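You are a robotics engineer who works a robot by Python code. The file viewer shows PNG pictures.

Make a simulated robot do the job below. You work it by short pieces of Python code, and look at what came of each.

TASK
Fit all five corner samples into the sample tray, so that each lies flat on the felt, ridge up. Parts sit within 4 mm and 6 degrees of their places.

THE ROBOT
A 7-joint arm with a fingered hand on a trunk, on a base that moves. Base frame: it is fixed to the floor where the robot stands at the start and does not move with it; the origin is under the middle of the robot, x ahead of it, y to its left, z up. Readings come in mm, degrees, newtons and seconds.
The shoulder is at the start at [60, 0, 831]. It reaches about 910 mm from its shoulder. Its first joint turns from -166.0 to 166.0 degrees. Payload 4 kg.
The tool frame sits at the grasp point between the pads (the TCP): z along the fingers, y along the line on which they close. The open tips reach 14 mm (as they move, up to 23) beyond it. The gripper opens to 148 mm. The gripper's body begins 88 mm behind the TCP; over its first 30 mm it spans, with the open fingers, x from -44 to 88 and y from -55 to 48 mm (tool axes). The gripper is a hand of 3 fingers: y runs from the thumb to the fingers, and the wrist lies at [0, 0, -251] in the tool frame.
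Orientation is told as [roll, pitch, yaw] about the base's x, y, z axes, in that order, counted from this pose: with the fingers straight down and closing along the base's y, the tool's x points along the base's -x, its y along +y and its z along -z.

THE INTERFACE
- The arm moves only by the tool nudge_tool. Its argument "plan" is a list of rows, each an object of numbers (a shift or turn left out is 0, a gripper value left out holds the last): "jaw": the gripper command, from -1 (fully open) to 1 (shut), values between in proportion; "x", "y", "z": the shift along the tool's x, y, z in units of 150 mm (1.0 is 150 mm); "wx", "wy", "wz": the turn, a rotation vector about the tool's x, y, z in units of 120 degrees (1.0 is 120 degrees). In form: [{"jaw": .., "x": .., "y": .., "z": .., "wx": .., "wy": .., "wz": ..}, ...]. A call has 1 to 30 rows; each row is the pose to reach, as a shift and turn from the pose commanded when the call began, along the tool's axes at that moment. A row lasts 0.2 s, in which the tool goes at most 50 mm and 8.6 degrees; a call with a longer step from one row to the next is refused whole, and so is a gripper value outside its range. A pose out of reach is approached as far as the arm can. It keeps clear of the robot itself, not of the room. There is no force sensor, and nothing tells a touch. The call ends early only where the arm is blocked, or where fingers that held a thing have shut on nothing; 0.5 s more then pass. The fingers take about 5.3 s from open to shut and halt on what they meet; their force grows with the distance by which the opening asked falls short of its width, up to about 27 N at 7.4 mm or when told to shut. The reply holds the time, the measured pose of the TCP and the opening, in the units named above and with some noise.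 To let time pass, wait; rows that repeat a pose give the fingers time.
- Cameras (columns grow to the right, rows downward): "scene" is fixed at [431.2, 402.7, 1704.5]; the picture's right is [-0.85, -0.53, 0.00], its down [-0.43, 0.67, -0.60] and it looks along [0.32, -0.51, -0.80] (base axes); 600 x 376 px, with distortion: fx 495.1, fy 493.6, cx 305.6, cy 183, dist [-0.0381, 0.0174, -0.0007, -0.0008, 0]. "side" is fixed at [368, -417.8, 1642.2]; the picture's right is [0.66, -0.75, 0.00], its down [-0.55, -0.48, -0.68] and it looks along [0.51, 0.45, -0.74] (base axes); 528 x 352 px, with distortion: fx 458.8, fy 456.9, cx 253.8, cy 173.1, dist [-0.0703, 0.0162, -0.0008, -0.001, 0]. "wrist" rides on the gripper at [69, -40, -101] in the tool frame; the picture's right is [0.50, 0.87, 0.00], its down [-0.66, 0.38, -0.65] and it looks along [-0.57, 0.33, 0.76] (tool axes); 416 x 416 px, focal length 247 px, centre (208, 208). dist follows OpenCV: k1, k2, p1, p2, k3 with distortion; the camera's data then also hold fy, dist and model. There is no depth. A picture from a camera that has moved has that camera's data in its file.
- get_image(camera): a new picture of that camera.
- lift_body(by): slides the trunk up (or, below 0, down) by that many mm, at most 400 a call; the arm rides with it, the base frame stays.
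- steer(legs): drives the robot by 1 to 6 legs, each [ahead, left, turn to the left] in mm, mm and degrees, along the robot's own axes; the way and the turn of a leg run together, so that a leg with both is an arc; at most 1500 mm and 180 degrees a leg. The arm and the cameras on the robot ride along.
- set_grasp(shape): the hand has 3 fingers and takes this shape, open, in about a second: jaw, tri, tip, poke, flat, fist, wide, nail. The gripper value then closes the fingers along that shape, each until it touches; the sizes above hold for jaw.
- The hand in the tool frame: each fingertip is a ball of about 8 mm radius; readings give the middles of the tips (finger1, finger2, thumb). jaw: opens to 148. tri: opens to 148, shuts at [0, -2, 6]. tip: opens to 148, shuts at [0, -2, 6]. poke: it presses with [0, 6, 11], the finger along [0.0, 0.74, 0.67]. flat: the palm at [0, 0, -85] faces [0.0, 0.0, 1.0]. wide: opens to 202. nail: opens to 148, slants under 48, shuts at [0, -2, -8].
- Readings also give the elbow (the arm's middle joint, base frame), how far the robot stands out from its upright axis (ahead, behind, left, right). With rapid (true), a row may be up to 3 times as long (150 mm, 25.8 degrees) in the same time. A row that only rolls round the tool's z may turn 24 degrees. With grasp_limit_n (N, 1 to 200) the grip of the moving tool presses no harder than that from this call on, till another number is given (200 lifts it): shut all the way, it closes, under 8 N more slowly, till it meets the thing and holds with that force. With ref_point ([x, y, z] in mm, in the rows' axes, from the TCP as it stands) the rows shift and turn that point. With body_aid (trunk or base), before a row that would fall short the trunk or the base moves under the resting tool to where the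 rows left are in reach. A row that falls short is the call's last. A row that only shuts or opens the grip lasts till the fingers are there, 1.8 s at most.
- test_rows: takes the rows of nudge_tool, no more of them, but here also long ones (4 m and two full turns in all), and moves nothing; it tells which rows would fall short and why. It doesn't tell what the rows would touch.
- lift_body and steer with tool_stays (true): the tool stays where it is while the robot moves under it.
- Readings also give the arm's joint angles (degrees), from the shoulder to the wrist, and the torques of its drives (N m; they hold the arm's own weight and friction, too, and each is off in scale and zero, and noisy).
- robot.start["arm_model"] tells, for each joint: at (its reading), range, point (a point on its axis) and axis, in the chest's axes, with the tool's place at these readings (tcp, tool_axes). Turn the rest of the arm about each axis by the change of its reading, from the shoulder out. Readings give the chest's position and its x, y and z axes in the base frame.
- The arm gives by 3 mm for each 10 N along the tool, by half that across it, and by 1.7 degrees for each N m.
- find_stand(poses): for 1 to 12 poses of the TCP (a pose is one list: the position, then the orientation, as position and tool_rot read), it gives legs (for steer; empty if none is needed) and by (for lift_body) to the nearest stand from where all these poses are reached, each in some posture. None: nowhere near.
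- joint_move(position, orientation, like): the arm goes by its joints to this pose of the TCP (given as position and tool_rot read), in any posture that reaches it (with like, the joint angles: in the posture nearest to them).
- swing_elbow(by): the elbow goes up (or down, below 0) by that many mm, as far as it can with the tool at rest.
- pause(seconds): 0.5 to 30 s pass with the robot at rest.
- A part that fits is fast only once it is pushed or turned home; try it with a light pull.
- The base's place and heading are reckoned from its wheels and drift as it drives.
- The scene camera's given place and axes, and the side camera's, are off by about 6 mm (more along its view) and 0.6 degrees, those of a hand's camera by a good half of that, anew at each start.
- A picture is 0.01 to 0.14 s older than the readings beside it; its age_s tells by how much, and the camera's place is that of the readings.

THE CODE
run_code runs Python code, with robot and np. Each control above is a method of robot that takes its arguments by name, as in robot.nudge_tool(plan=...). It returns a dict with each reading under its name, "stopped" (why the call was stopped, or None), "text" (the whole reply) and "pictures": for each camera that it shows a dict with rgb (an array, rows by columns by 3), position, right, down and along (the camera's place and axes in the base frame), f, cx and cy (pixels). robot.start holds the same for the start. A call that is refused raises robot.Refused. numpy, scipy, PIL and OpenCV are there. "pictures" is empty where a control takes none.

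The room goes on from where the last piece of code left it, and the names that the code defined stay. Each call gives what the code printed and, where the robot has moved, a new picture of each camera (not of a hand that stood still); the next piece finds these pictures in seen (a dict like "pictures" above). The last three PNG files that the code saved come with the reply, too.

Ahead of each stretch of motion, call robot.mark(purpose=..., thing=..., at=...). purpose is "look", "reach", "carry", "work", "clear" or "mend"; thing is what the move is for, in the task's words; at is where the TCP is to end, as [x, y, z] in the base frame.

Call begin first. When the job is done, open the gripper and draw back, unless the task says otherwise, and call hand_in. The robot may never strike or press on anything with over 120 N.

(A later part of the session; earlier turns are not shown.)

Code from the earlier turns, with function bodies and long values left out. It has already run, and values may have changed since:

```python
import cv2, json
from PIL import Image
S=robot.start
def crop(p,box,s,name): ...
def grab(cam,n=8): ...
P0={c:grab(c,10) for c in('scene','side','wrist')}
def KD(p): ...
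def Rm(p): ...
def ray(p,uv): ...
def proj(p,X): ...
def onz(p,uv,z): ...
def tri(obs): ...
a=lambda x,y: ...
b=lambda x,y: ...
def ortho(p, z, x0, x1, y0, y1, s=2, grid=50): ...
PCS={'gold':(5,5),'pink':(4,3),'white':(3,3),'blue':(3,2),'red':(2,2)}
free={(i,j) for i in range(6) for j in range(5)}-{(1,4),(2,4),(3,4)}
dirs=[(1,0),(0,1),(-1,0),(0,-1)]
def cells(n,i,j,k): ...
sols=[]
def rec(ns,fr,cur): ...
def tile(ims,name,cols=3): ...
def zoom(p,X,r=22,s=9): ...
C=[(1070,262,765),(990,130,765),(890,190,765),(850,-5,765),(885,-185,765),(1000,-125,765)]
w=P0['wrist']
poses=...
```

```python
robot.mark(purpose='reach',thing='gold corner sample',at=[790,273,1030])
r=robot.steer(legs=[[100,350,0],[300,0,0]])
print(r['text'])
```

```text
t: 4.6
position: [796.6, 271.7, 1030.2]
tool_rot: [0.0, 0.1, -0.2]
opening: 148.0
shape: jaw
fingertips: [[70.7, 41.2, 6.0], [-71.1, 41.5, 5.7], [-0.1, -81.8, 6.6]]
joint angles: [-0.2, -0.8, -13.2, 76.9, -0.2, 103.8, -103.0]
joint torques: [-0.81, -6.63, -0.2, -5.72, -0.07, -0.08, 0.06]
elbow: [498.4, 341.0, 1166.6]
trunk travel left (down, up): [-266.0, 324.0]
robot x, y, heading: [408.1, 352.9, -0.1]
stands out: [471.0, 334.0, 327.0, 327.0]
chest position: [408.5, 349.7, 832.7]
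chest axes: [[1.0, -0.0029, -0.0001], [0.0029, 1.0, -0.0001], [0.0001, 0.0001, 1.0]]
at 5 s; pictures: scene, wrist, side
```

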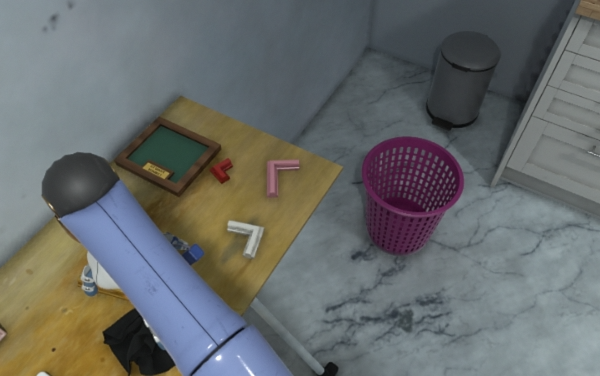

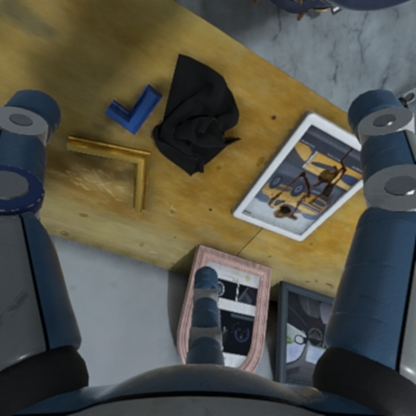

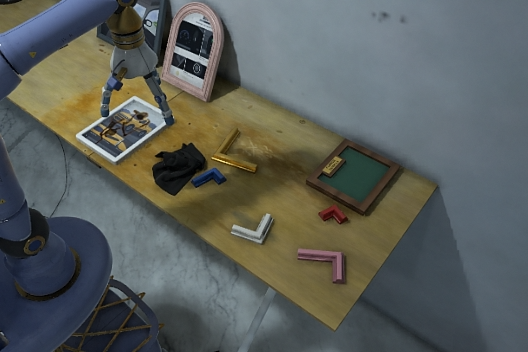

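```python
P1={c:grab(c,6) for c in('side','wrist')}
g=lambda im,ga=.6:(255*(im/255.)**ga).astype(np.uint8)
crop(g(P1['side']['rgb']),(0,170,240,352),5,'a.png'); crop(g(P1['wrist']['rgb']),(0,0,416,300),3,'b.png')
from scipy.spatial.transform import Rotation as Ro
from scipy.optimize import least_squares
AM=S['arm_model']
def fk(q):
    R=np.eye(3);t=np.zeros(3);pts=[]
    for i in range(7):
        ax=np.array(AM['axis'][i]);ax=ax/np.linalg.norm(ax);p=np.array(AM['point'][i])
        pts.append(R@p+t)
        Ri=Ro.from_rotvec(ax*np.radians(q[i]-AM['at'][i])).as_matrix()
        t=R@(p-Ri@p)+t;R=R@Ri
    return R@np.array(AM['tcp'])+t,R@np.array(AM['tool_axes']).T,np.array(pts)
for q4 in (2,12,20,30,40,50): 
    pp=fk([0,0,0,q4,0,0,0])[2];print(q4,np.linalg.norm(pp[5]-pp[1]))
im=g(P1['side']['rgb']);im=cv2.resize(im,None,fx=3,fy=3,interpolation=cv2.INTER_CUBIC)
th=np.linspace(0,2*np.pi,90)
for (rr,z,col) in[(200,669,(255,0,0)),(280,300,(0,255,0)),(330,0,(0,255,255))]:
    for u in proj(P1['side'],np.c_[408+rr*np.cos(th),350+rr*np.sin(th),z+0*th]): cv2.circle(im,tuple((u*3+1).astype(int).tolist()),1,col,-1)
for u in proj(P1['side'],[[468,350,831],[468,350,669]]): cv2.circle(im,tuple((u*3+1).astype(int).tolist()),4,(255,255,0),-1)
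Image.fromarray(im[400:,:900]).save('c.png')
```

```text
2 661.2369563481552
12 664.0681208918878
20 662.6953729255853
30 656.4433216555116
40 645.1973957482786
50 629.0432934497501
at 5 s; pictures: a.png, b.png, c.png
```

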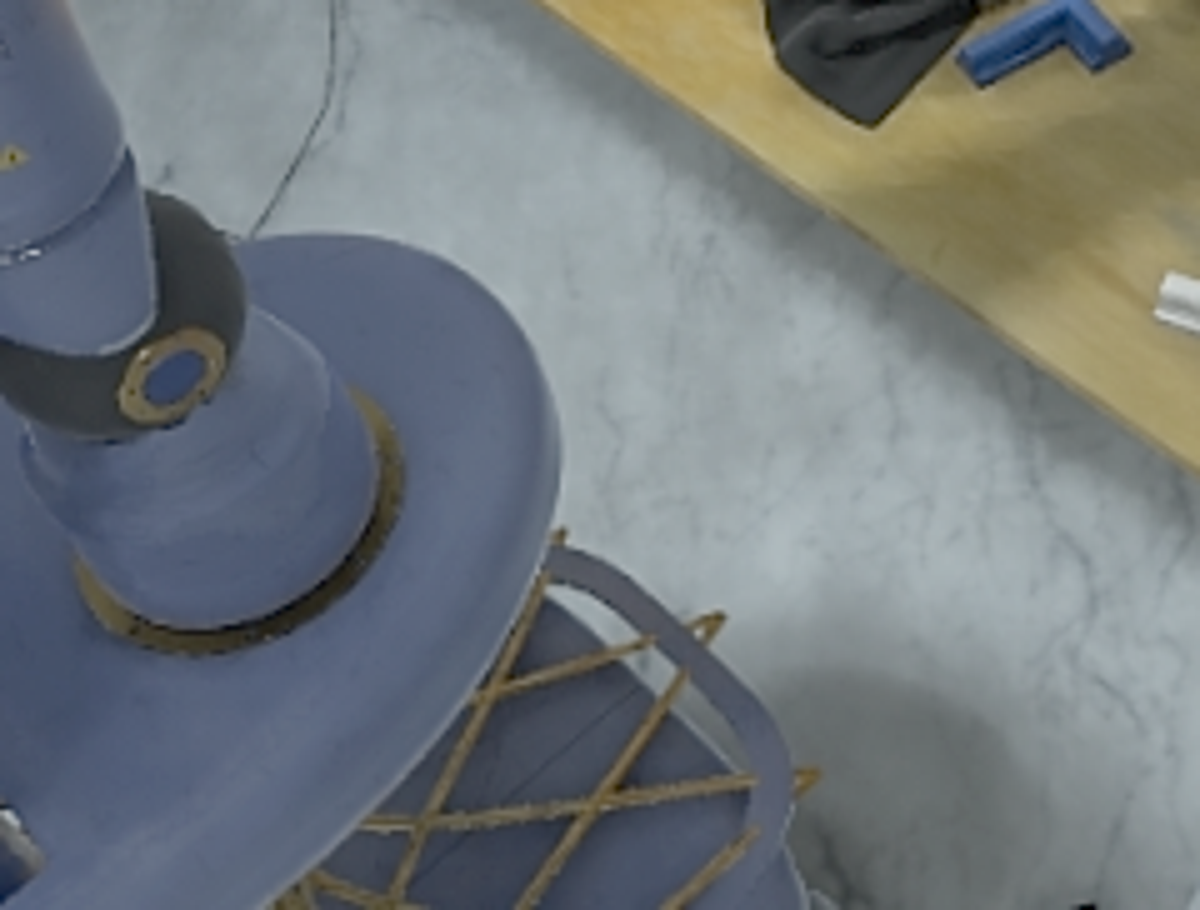

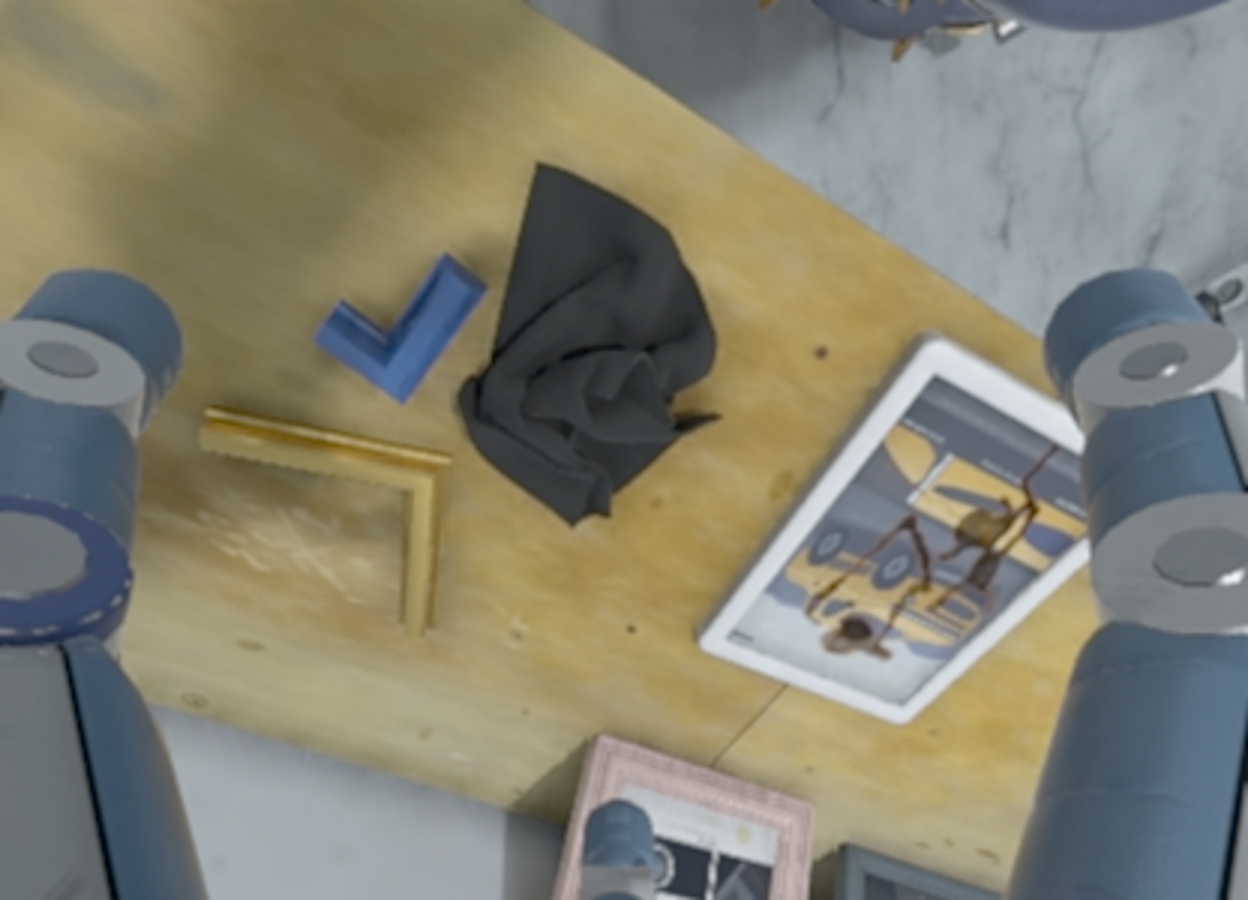

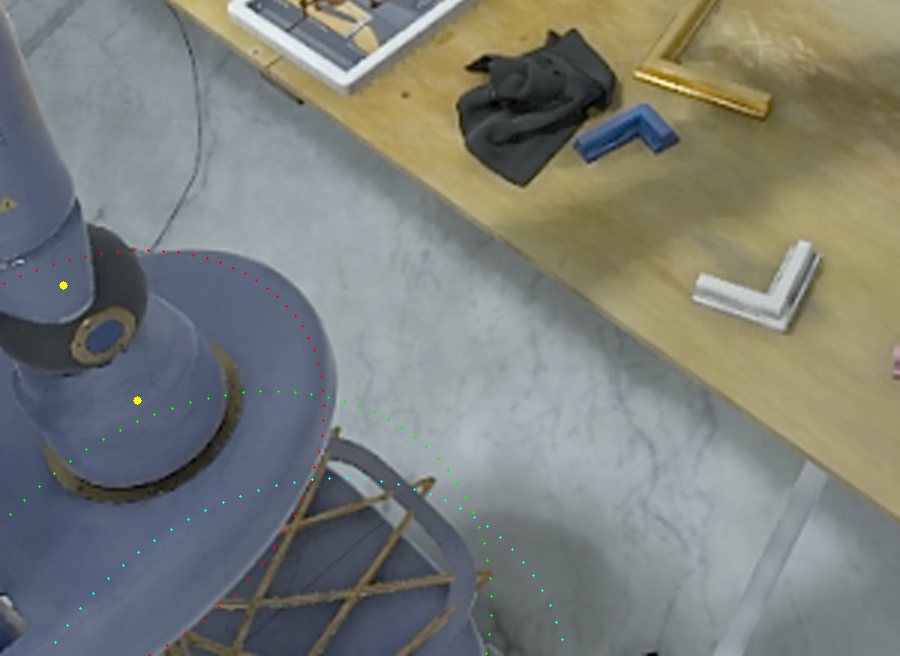

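```python
ps=dict(P1['side']);ps['rgb']=g(ps['rgb']);pw=dict(P1['wrist']);pw['rgb']=g(pw['rgb'])
tile([ortho(p,z,200,800,0,700,.8,100) for z in(640,) for p in (ps,pw)],'a.png',2)
tile([ortho(p,z,200,800,0,700,.8,100) for z in(300,150) for p in (ps,pw)],'b.png',2)
# table leg: line from planes
def plane(p,u1,u2):
    d=ray(p,[u1,u2]);n=np.cross(*d);n/=np.linalg.norm(n);return n,n@p['position']
pl=[plane(P0['scene'],(322,370),(255,302)),plane(P0['side'],(242,351),(272,290)),plane(P0['wrist'],(189,99),(159,184))]
for x in(620,700,800,900):
    A=np.array([n[1:] for n,d in pl]);bb=np.array([d-n[0]*x for n,d in pl]);print(x,np.linalg.lstsq(A,bb,rcond=None)[0])
```

```text
620 [-29.1  39.9]
700 [-24.5 139.2]
800 [-18.8 263.4]
900 [-13.1 387.5]
at 5 s; pictures: a.png, b.png
```

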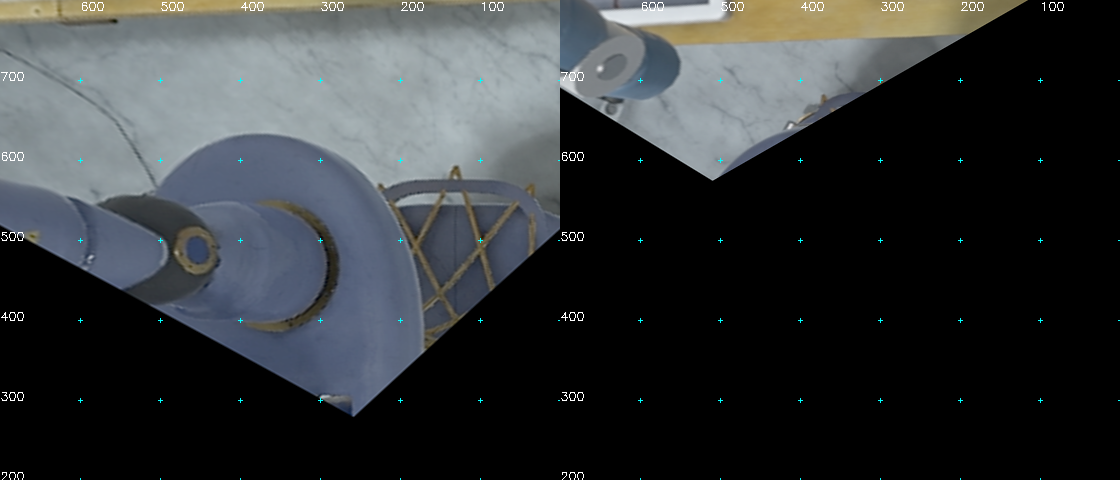

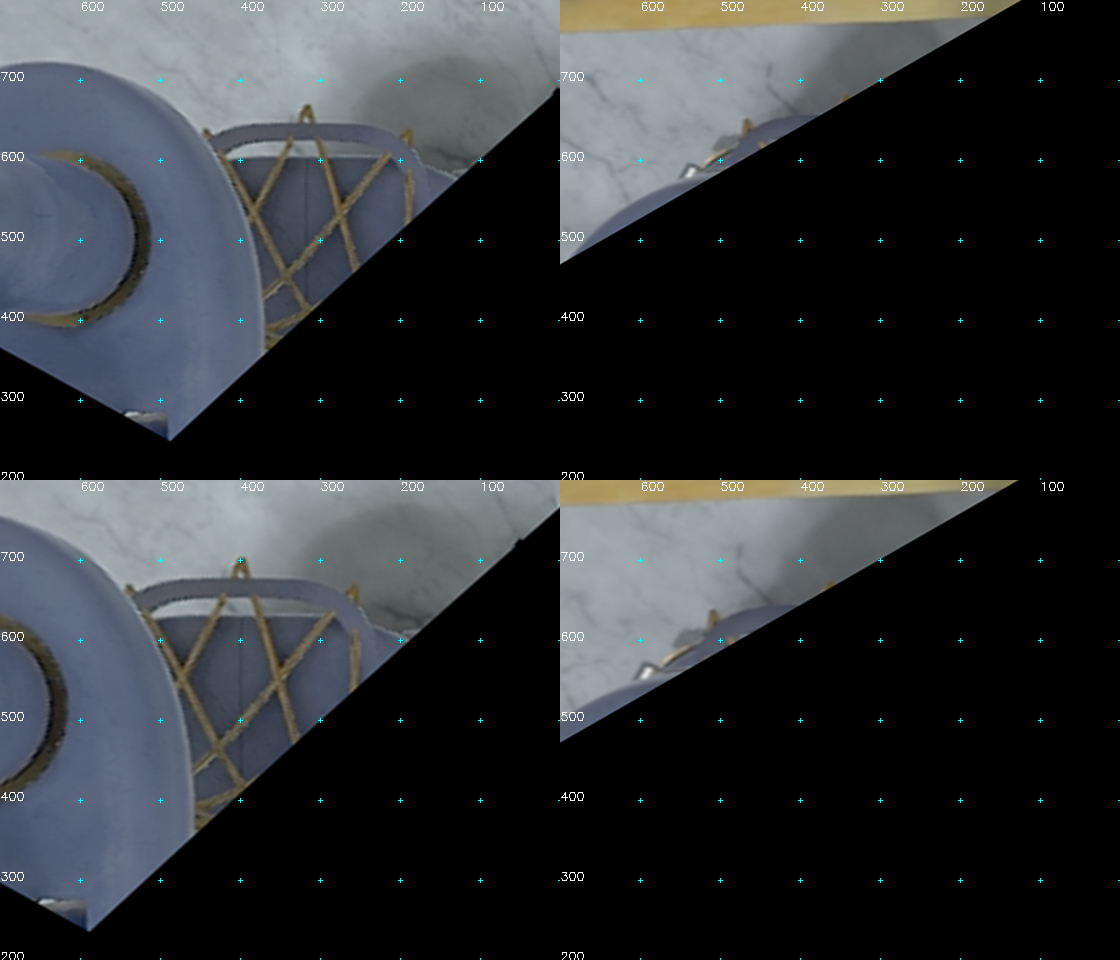

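```python
def cr(im,box,s): 
    im=Image.fromarray(im).crop(box);return np.array(im.resize((im.width*s,im.height*s),Image.BICUBIC))
tile([cr(g(P0['wrist']['rgb']),(240,0,416,40),7),cr(g(P1['wrist']['rgb']),(240,0,416,40),7)],'a.png',1)
crop(g(P1['side']['rgb'],.5),(40,260,230,352),7,'b.png')
print(onz(P1['wrist'],[(313,14),(335,12)],0)-[408,350,0],onz(P1['wrist'],[(313,14),(335,12)],250)-[408,350,0])
for z in (0,100,200,250):print(onz(P1['side'],[(164,350),(160,348),(147,326),(112,291),(144,293),(163,324),(112,276)],z)-[408,350,0])
print(tri([(P1['side'],(112,276)),(P1['wrist'],(299.5,18.5))]),tri([(P1['side'],(144,293)),(P1['wrist'],(255,2))]))
```

```text
[[175.7 238.    0. ]
 [132.3 302.4   0. ]] [[207.1 159.4 250. ]
 [173.3 209.6 250. ]]
[[ 224.6 -104.3    0. ]
 [ 219.9  -87.8    0. ]
 [ 243.6   12.7    0. ]
 [ 246.1  229.7    0. ]
 [ 325.5  127.7    0. ]
 [ 289.1  -26.2    0. ]
 [ 287.9  284.5    0. ]]
[[ 208.5 -144.7  100. ]
 [ 204.1 -129.2  100. ]
 [ 226.4  -34.8  100. ]
 [ 228.6  168.9  100. ]
 [ 303.2   73.2  100. ]
 [ 269.1  -71.4  100. ]
 [ 268.   220.5  100. ]]
[[ 192.4 -185.1  200. ]
 [ 188.2 -170.6  200. ]
 [ 209.1  -82.3  200. ]
 [ 211.2  108.2  200. ]
 [ 281.    18.6  200. ]
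 [ 249.  -116.5  200. ]
 [ 248.   156.4  200. ]]
[[ 184.3 -205.3  250. ]
 [ 180.3 -191.3  250. ]
 [ 200.5 -106.1  250. ]
 [ 202.5   77.8  250. ]
 [ 269.8   -8.6  250. ]
 [ 239.  -139.1  250. ]
 [ 238.   124.3  250. ]]
(array([644.3, 482.5, 242.8]), [np.float64(4.53792795766513), np.float64(4.537927957665405)]) (array([677.8, 351.9, 235.5]), [np.float64(4.107664180045666), np.float64(4.10766418004574)])
at 5 s; pictures: a.png, b.png
```

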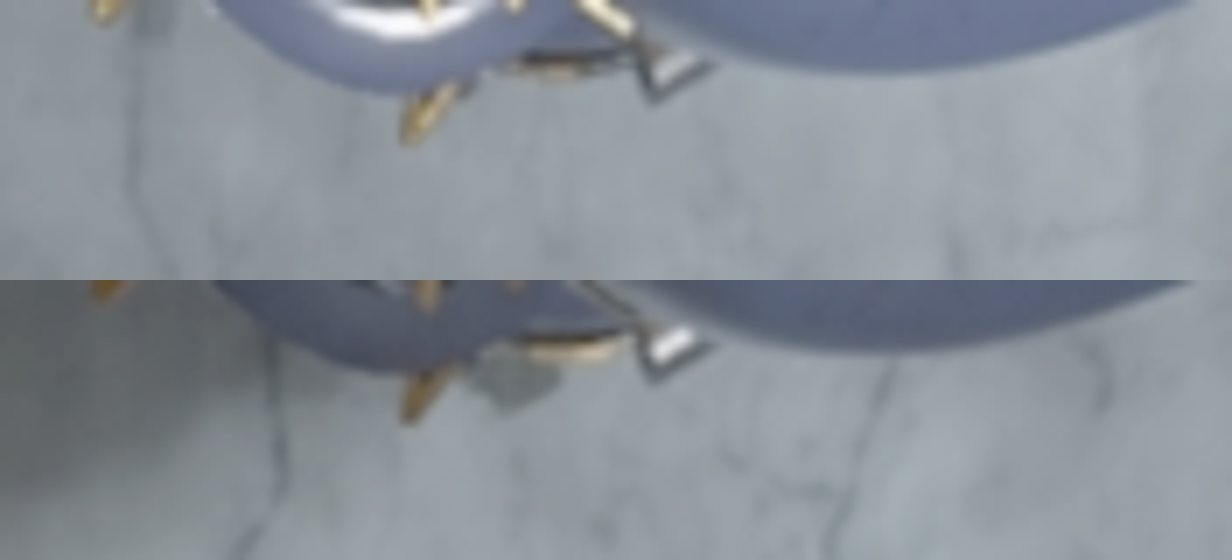

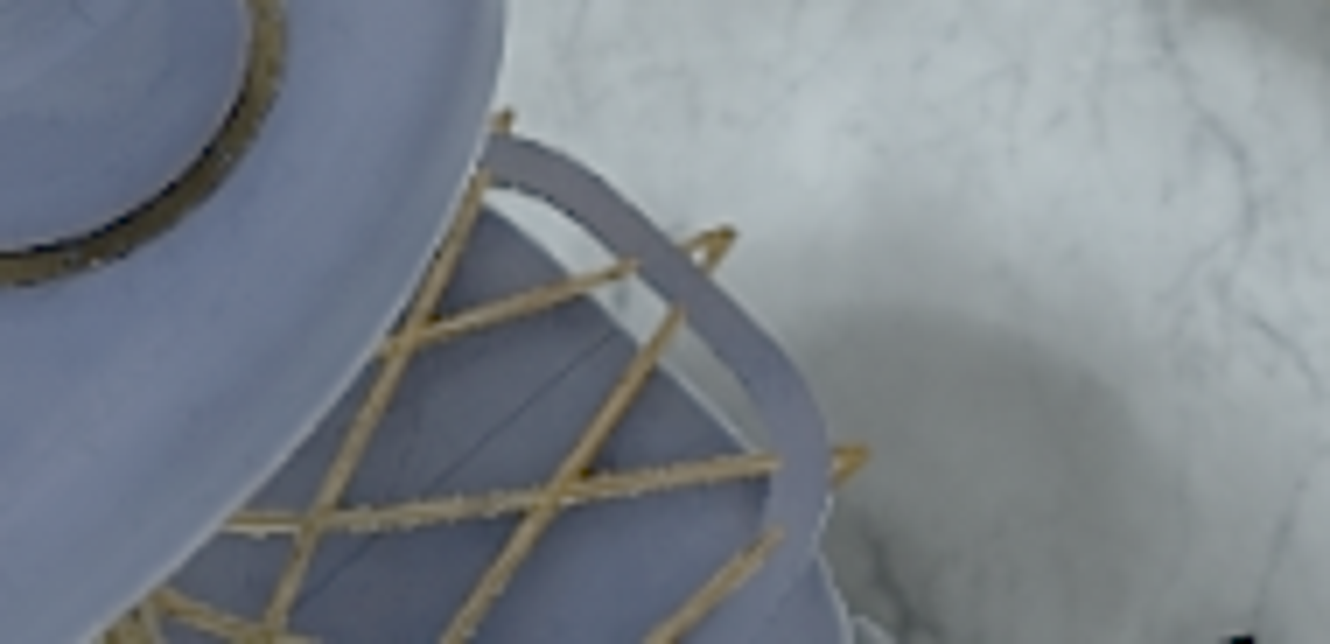

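```python
robot.mark(purpose='reach',thing='gold corner sample',at=[797,272,1280])
r=robot.lift_body(by=250)
print(r['text'])
P2={c:grab(c,6) for c in('side','wrist')}
crop(g(P2['side']['rgb']),(0,60,240,352),4,'a.png'); crop(g(P2['wrist']['rgb']),(0,0,416,300),3,'b.png')
```

```text
t: 8.2
position: [795.2, 272.1, 1278.8]
tool_rot: [0.0, 0.1, -0.2]
opening: 148.0
shape: jaw
fingertips: [[70.7, 41.2, 6.0], [-71.1, 41.5, 5.7], [-0.1, -81.8, 6.6]]
joint angles: [-1.0, -0.8, -13.8, 77.1, -0.2, 103.7, -102.9]
joint torques: [-0.32, -6.28, -0.24, -5.8, -0.07, -0.05, 0.03]
elbow: [497.4, 342.5, 1416.2]
trunk travel left (down, up): [-516.0, 74.0]
robot x, y, heading: [407.7, 352.9, -0.1]
stands out: [471.0, 334.0, 327.0, 327.0]
chest position: [407.1, 350.0, 1080.7]
chest axes: [[1.0, -0.0029, 0.0], [0.0029, 1.0, -0.0001], [0.0, 0.0001, 1.0]]
at 8 s; pictures: scene, wrist, side, a.png, b.png
```

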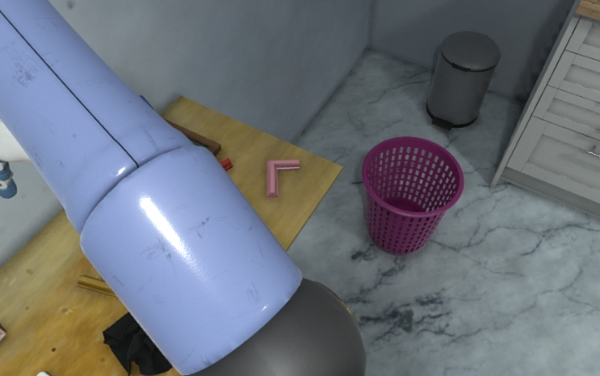

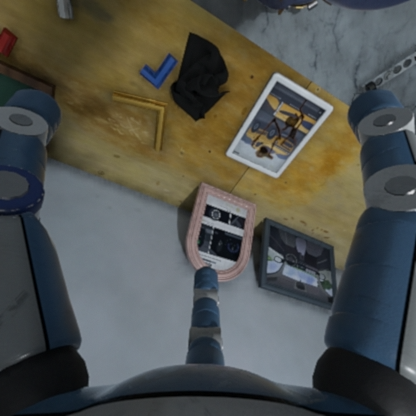

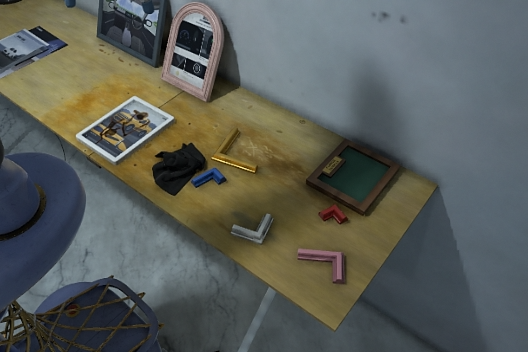

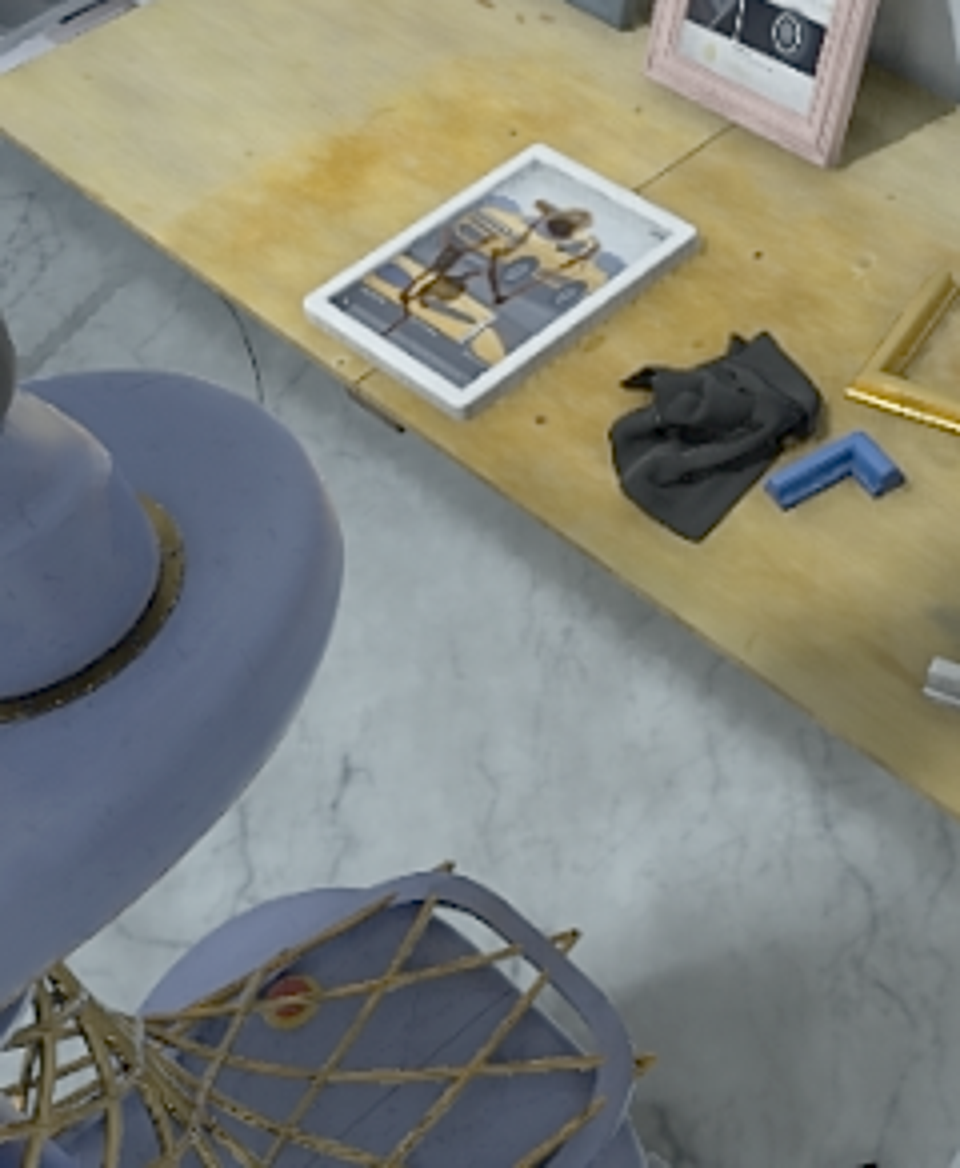

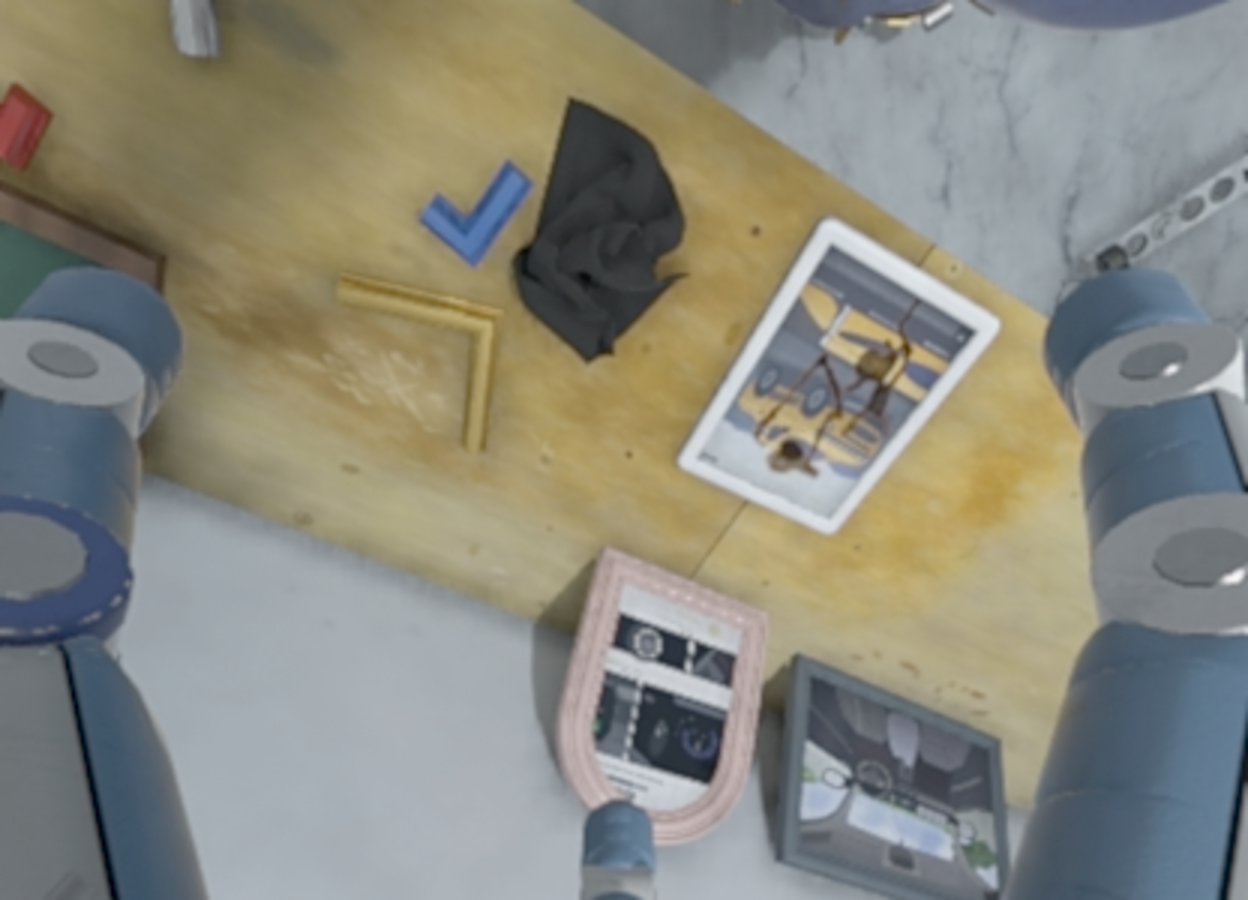

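```python
im=cr(g(P2['side']['rgb']),(0,130,200,352),5).copy()
for x in(408,458,508,558,608):
  for z in(300,400,500,600,700,760,900):
    u=(proj(P2['side'],[x,350,z])[0]-[0,130]+.5)*5
    cv2.circle(im,tuple(u.astype(int).tolist()),3,(255,0,0) if z!=760 else (0,255,0),-1);cv2.putText(im,f'{x-408},{z}',tuple((u+4).astype(int).tolist()),0,.35,(255,255,255))
Image.fromarray(im).save('a.png')
tile([ortho(p,760,700,1300,-100,500,.95,100) for p in(P1['wrist'],P2['wrist'],P0['side'],P0['scene'])],'b.png',2)
```

```text
at 8 s; pictures: a.png, b.png
```

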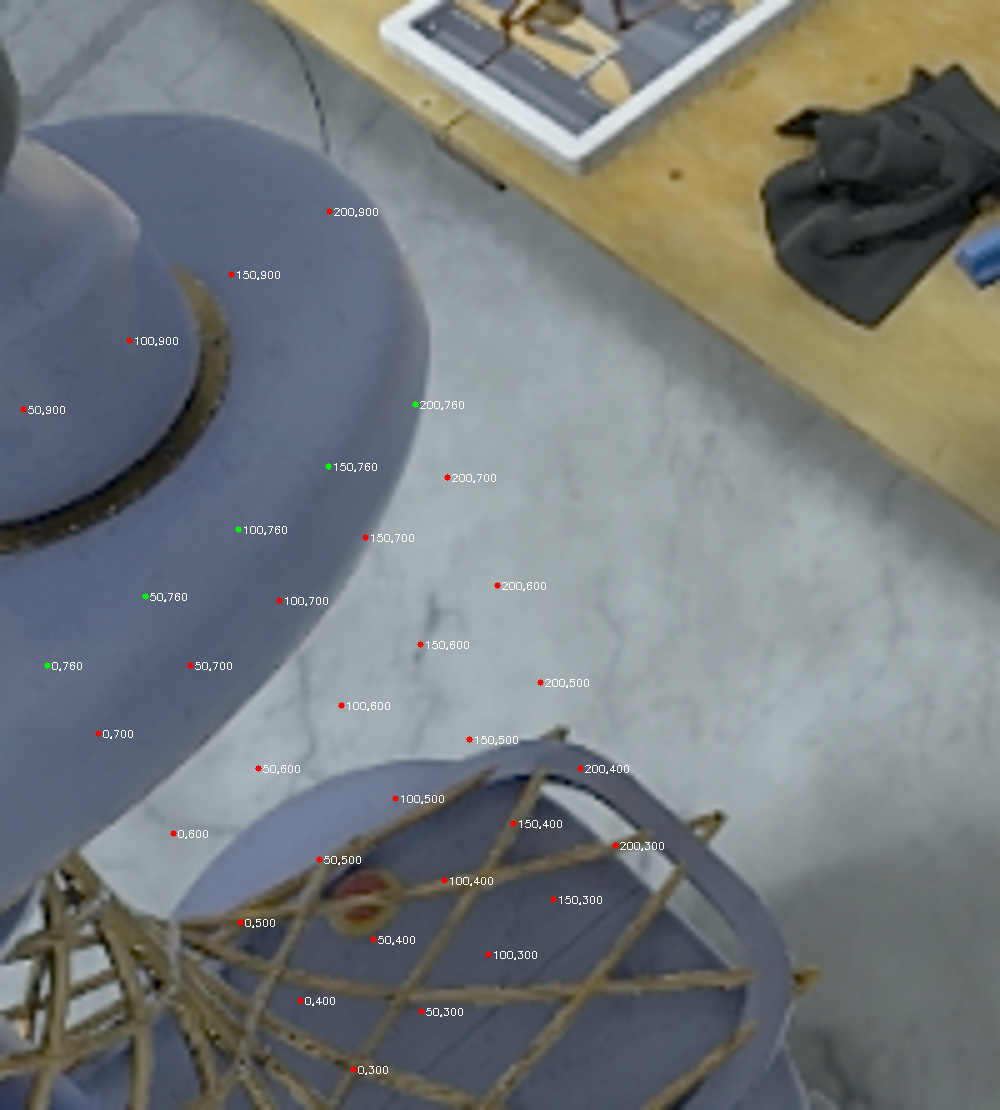

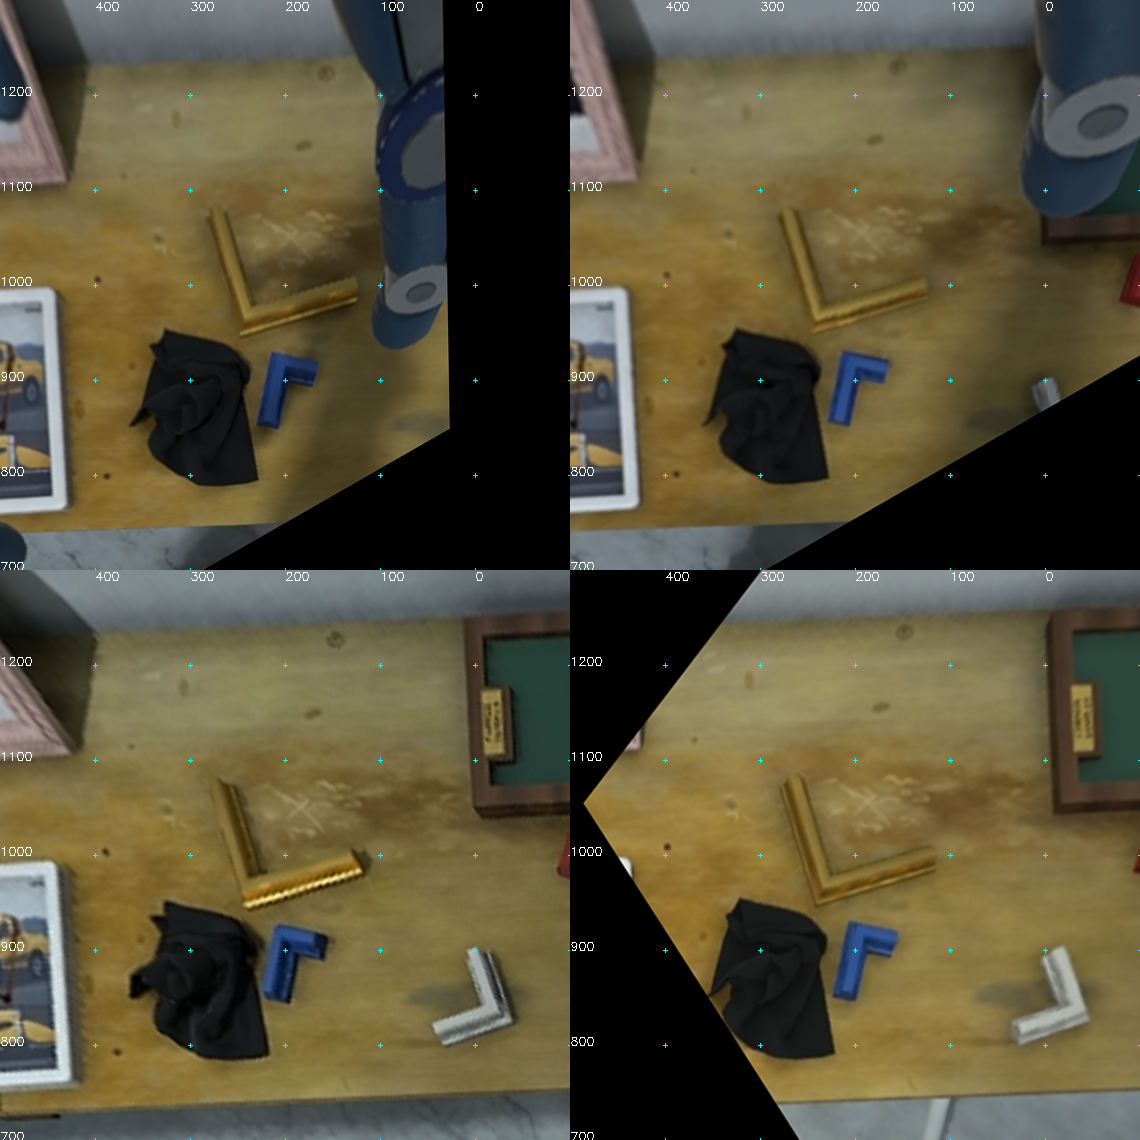

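```python
R0=np.diag([-1.,1,-1])
def Rtool(rot): return Ro.from_euler('xyz',rot,degrees=True).as_matrix()@R0
def Ryaw(psi): return Rtool([0,0,psi])
def state(n=6):
    rs=[robot.get_image(camera='wrist') for i in range(n)]
    ps=[r['pictures']['wrist'] for r in rs]
    p=dict(ps[-1]);p['f32']=np.mean([q['rgb'].astype(np.float32) for q in ps],0);p['rgb']=np.clip(p['f32']+.5,0,255).astype(np.uint8)
    for k in ('position','right','down','along'): p[k]=np.mean([q[k] for q in ps],0)
    p['r']=rs[-1]
    if 'position' in rs[-1]:
        p['tcp']=np.mean([r['position'] for r in rs],0);p['tcp_sd']=np.std([r['position'] for r in rs],0)
        p['R']=Ro.from_matrix([Rtool(r['tool_rot']) for r in rs]).mean().as_matrix()
    p['cam_sd']=np.std([q['position'] for q in ps],0)
    return p
def jw(o): return float(np.clip(1-o/74.,-1,1))
def mkrows(p0,Ra,poses,jaw=None):
    rows=[]
    for p,R in poses:
        d=Ra.T@(np.array(p)-p0)/150; w=np.degrees(Ro.from_matrix(Ra.T@R).as_rotvec())/120
        row=dict(x=d[0],y=d[1],z=d[2],wx=w[0],wy=w[1],wz=w[2]);row={k:float(v) for k,v in row.items()}
        if jaw is not None: row['jaw']=jaw
        rows.append(row)
    return rows
def smooth(p0,Ra,wps,v=40,w=8.0,ease=True):
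    # wps: list of (pos,R); rounded polyline, eased ends
    from scipy.spatial.transform import Slerp
    Ps=np.array([p0]+[p for p,R in wps],float);Rs=Ro.from_matrix([Ra]+[R for p,R in wps])
    c=[max(np.linalg.norm(Ps[i+1]-Ps[i])/v,np.degrees((Rs[i].inv()*Rs[i+1]).magnitude())/w,1e-3) for i in range(len(wps))]
    T=np.r_[0,np.cumsum(c)];sl=Slerp(T,Rs)
    n=int(np.ceil(T[-1]))
    while True:
        sp=np.ones(n)
        if ease and n>=3: sp[0]=.5;sp[-1]=.4
        if ease and n>=6: sp[-2]=.75
        if sp.sum()>=T[-1]: break
        n+=1
    ts=np.minimum(np.cumsum(sp)/sp.sum()*T[-1],T[-1])
    return [(np.array([np.interp(t,T,Ps[:,k]) for k in range(3)]),sl(t).as_matrix()) for t in ts]
def brief(r): print({k:r.get(k) for k in('stopped','t','position','tool_rot','opening','fingertips','joint angles','chest position')})
s=state();print(s['r'].keys(),s.get('tcp'),s.get('tcp_sd'),s['cam_sd'])
CMD=[np.array(r['position']),Rtool(r['tool_rot'])]
if 'tcp' in s: CMD=[s['tcp'],s['R']]
def go(wps,opening=None,v=40,w=8.0,test=False,**kw):
    global CMD
    poses=smooth(CMD[0],CMD[1],wps,v,w)
    rows=mkrows(CMD[0],CMD[1],poses,None if opening is None else jw(opening))
    if test: print(len(rows),robot.test_rows(plan=rows)['text']);return
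    r=robot.nudge_tool(plan=rows,**kw)
    CMD=[poses[-1][0],poses[-1][1]]
    brief(r)
    if r['stopped'] or np.linalg.norm(np.array(r['position'])-CMD[0])>4: print('!!',r['text'])
    return r
go([([890,200,930],Ryaw(-20))],opening=60,test=True)
```

```text
dict_keys(['stopped', 'text', 'taken', 'pictures']) None None [0. 0. 0.]
11 every row is in reach
fingertips at the last pose, as now bent (base frame): [[838.0, 262.0, 926.0], [972.0, 214.0, 926.0], [863.0, 122.0, 926.0]]
at 8 s; pictures: scene, wrist, side
```

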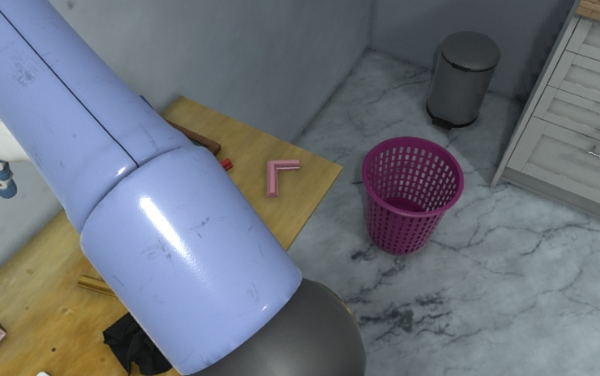

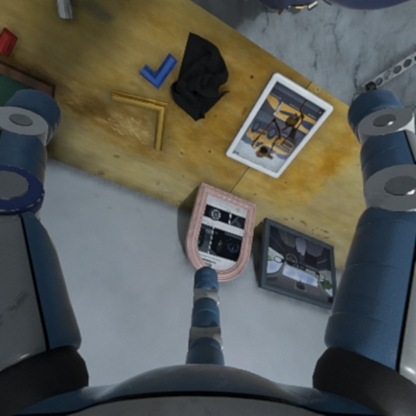

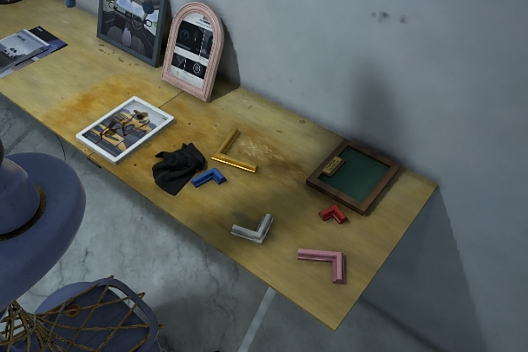

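```python
robot.mark(purpose='reach',thing='blue corner sample',at=[885,195,850])
r=go([([885,195,850],Ryaw(-25))],opening=60)
W=[state()]
crop(g(W[-1]['rgb'],.8),(0,0,416,416),3,'a.png')
print(W[-1]['position'],robot.get_image(camera='wrist')['text'])
```

```text
{'stopped': None, 't': 11.3, 'position': [884.4, 194.3, 850.6], 'tool_rot': [0.0, -0.3, -25.1], 'opening': 59.6, 'fingertips': [[33.2, 19.5, 6.4], [-32.5, 18.4, 5.7], [0.0, -38.3, 5.7]], 'joint angles': [9.6, 35.3, -13.3, 108.4, 12.5, 37.4, -95.6], 'chest position': [407.0, 349.9, 1080.6]}
[804.7 186.8 951.8] taken
at 11 s; pictures: scene, wrist, side, a.png
```

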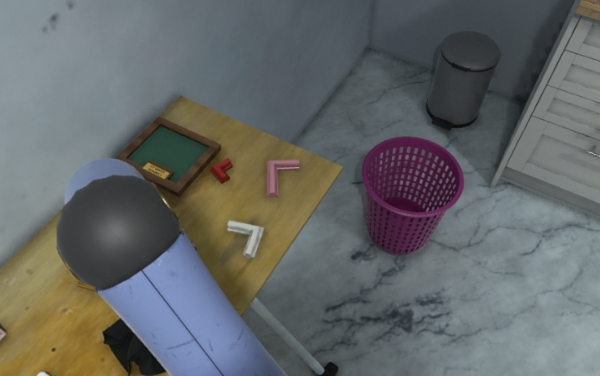

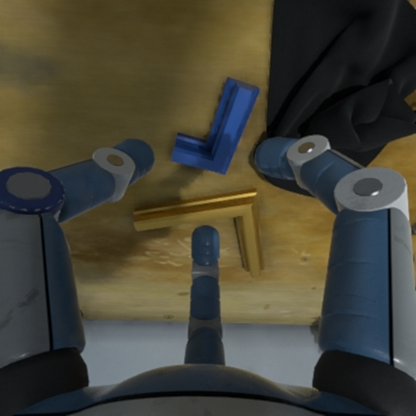

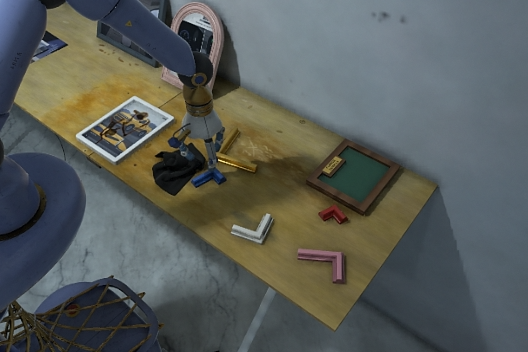

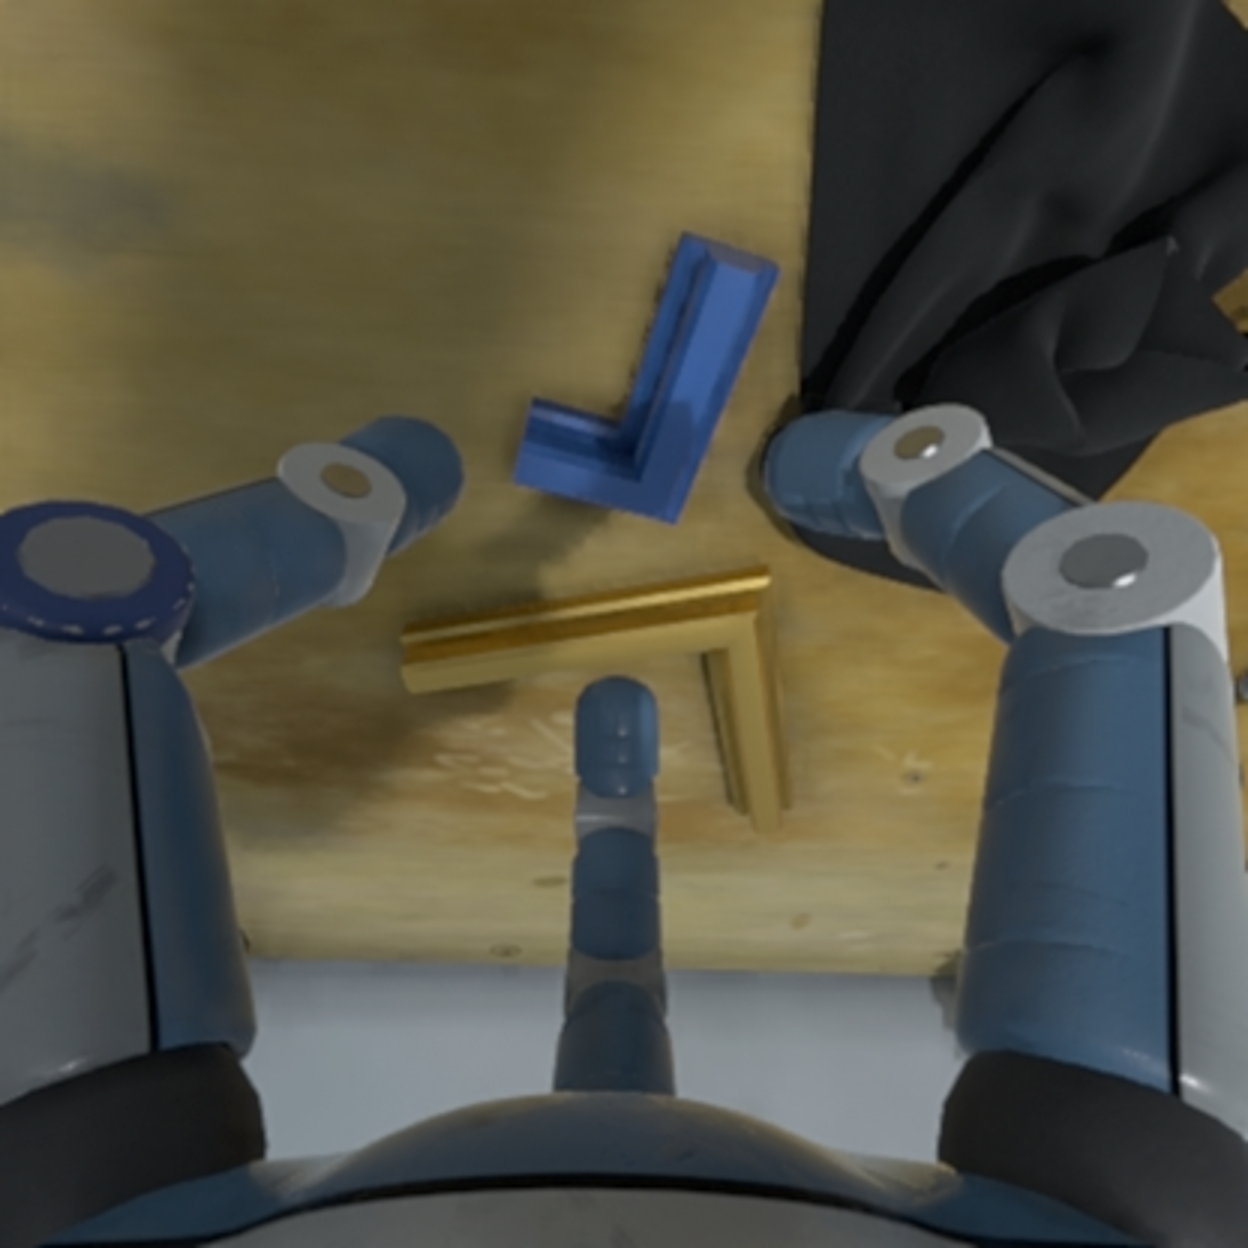

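```python
def zc(p,box,s,ga=.7,ch=None,ticks=10):
    im=p['f32'] if 'f32' in p else p['rgb'].astype(np.float32)
    x0,y0,x1,y1=box;im=im[y0:y1,x0:x1]
    im=cv2.resize(im,None,fx=s,fy=s,interpolation=cv2.INTER_CUBIC)
    if ch is not None:
        im=im[...,ch];lo,hi=np.percentile(im,[.2,99.8]);im=np.repeat(((im-lo)/(hi-lo)*255)[...,None],3,2)
    im=np.ascontiguousarray(g(np.clip(im,0,255),ga))
    if ticks:
        for x in range(-(-x0//ticks)*ticks,x1,ticks):
            X=int((x-x0+.5)*s);cv2.line(im,(X,0),(X,6),(255,255,255));cv2.putText(im,str(x),(X-10,18),0,.35,(255,255,255))
        for y in range(-(-y0//ticks)*ticks,y1,ticks):
            Y=int((y-y0+.5)*s);cv2.line(im,(0,Y),(6,Y),(255,255,255));cv2.putText(im,str(y),(8,Y+4),0,.35,(255,255,255))
    return im
Image.fromarray(zc(W[0],(165,70,270,180),10)).save('a.png')
Image.fromarray(zc(W[0],(215,70,265,120),18,1,2)).save('b.png')
Image.fromarray(zc(W[0],(125,180,275,285),8)).save('c.png')
```

```text
at 11 s; pictures: a.png, b.png, c.png
```

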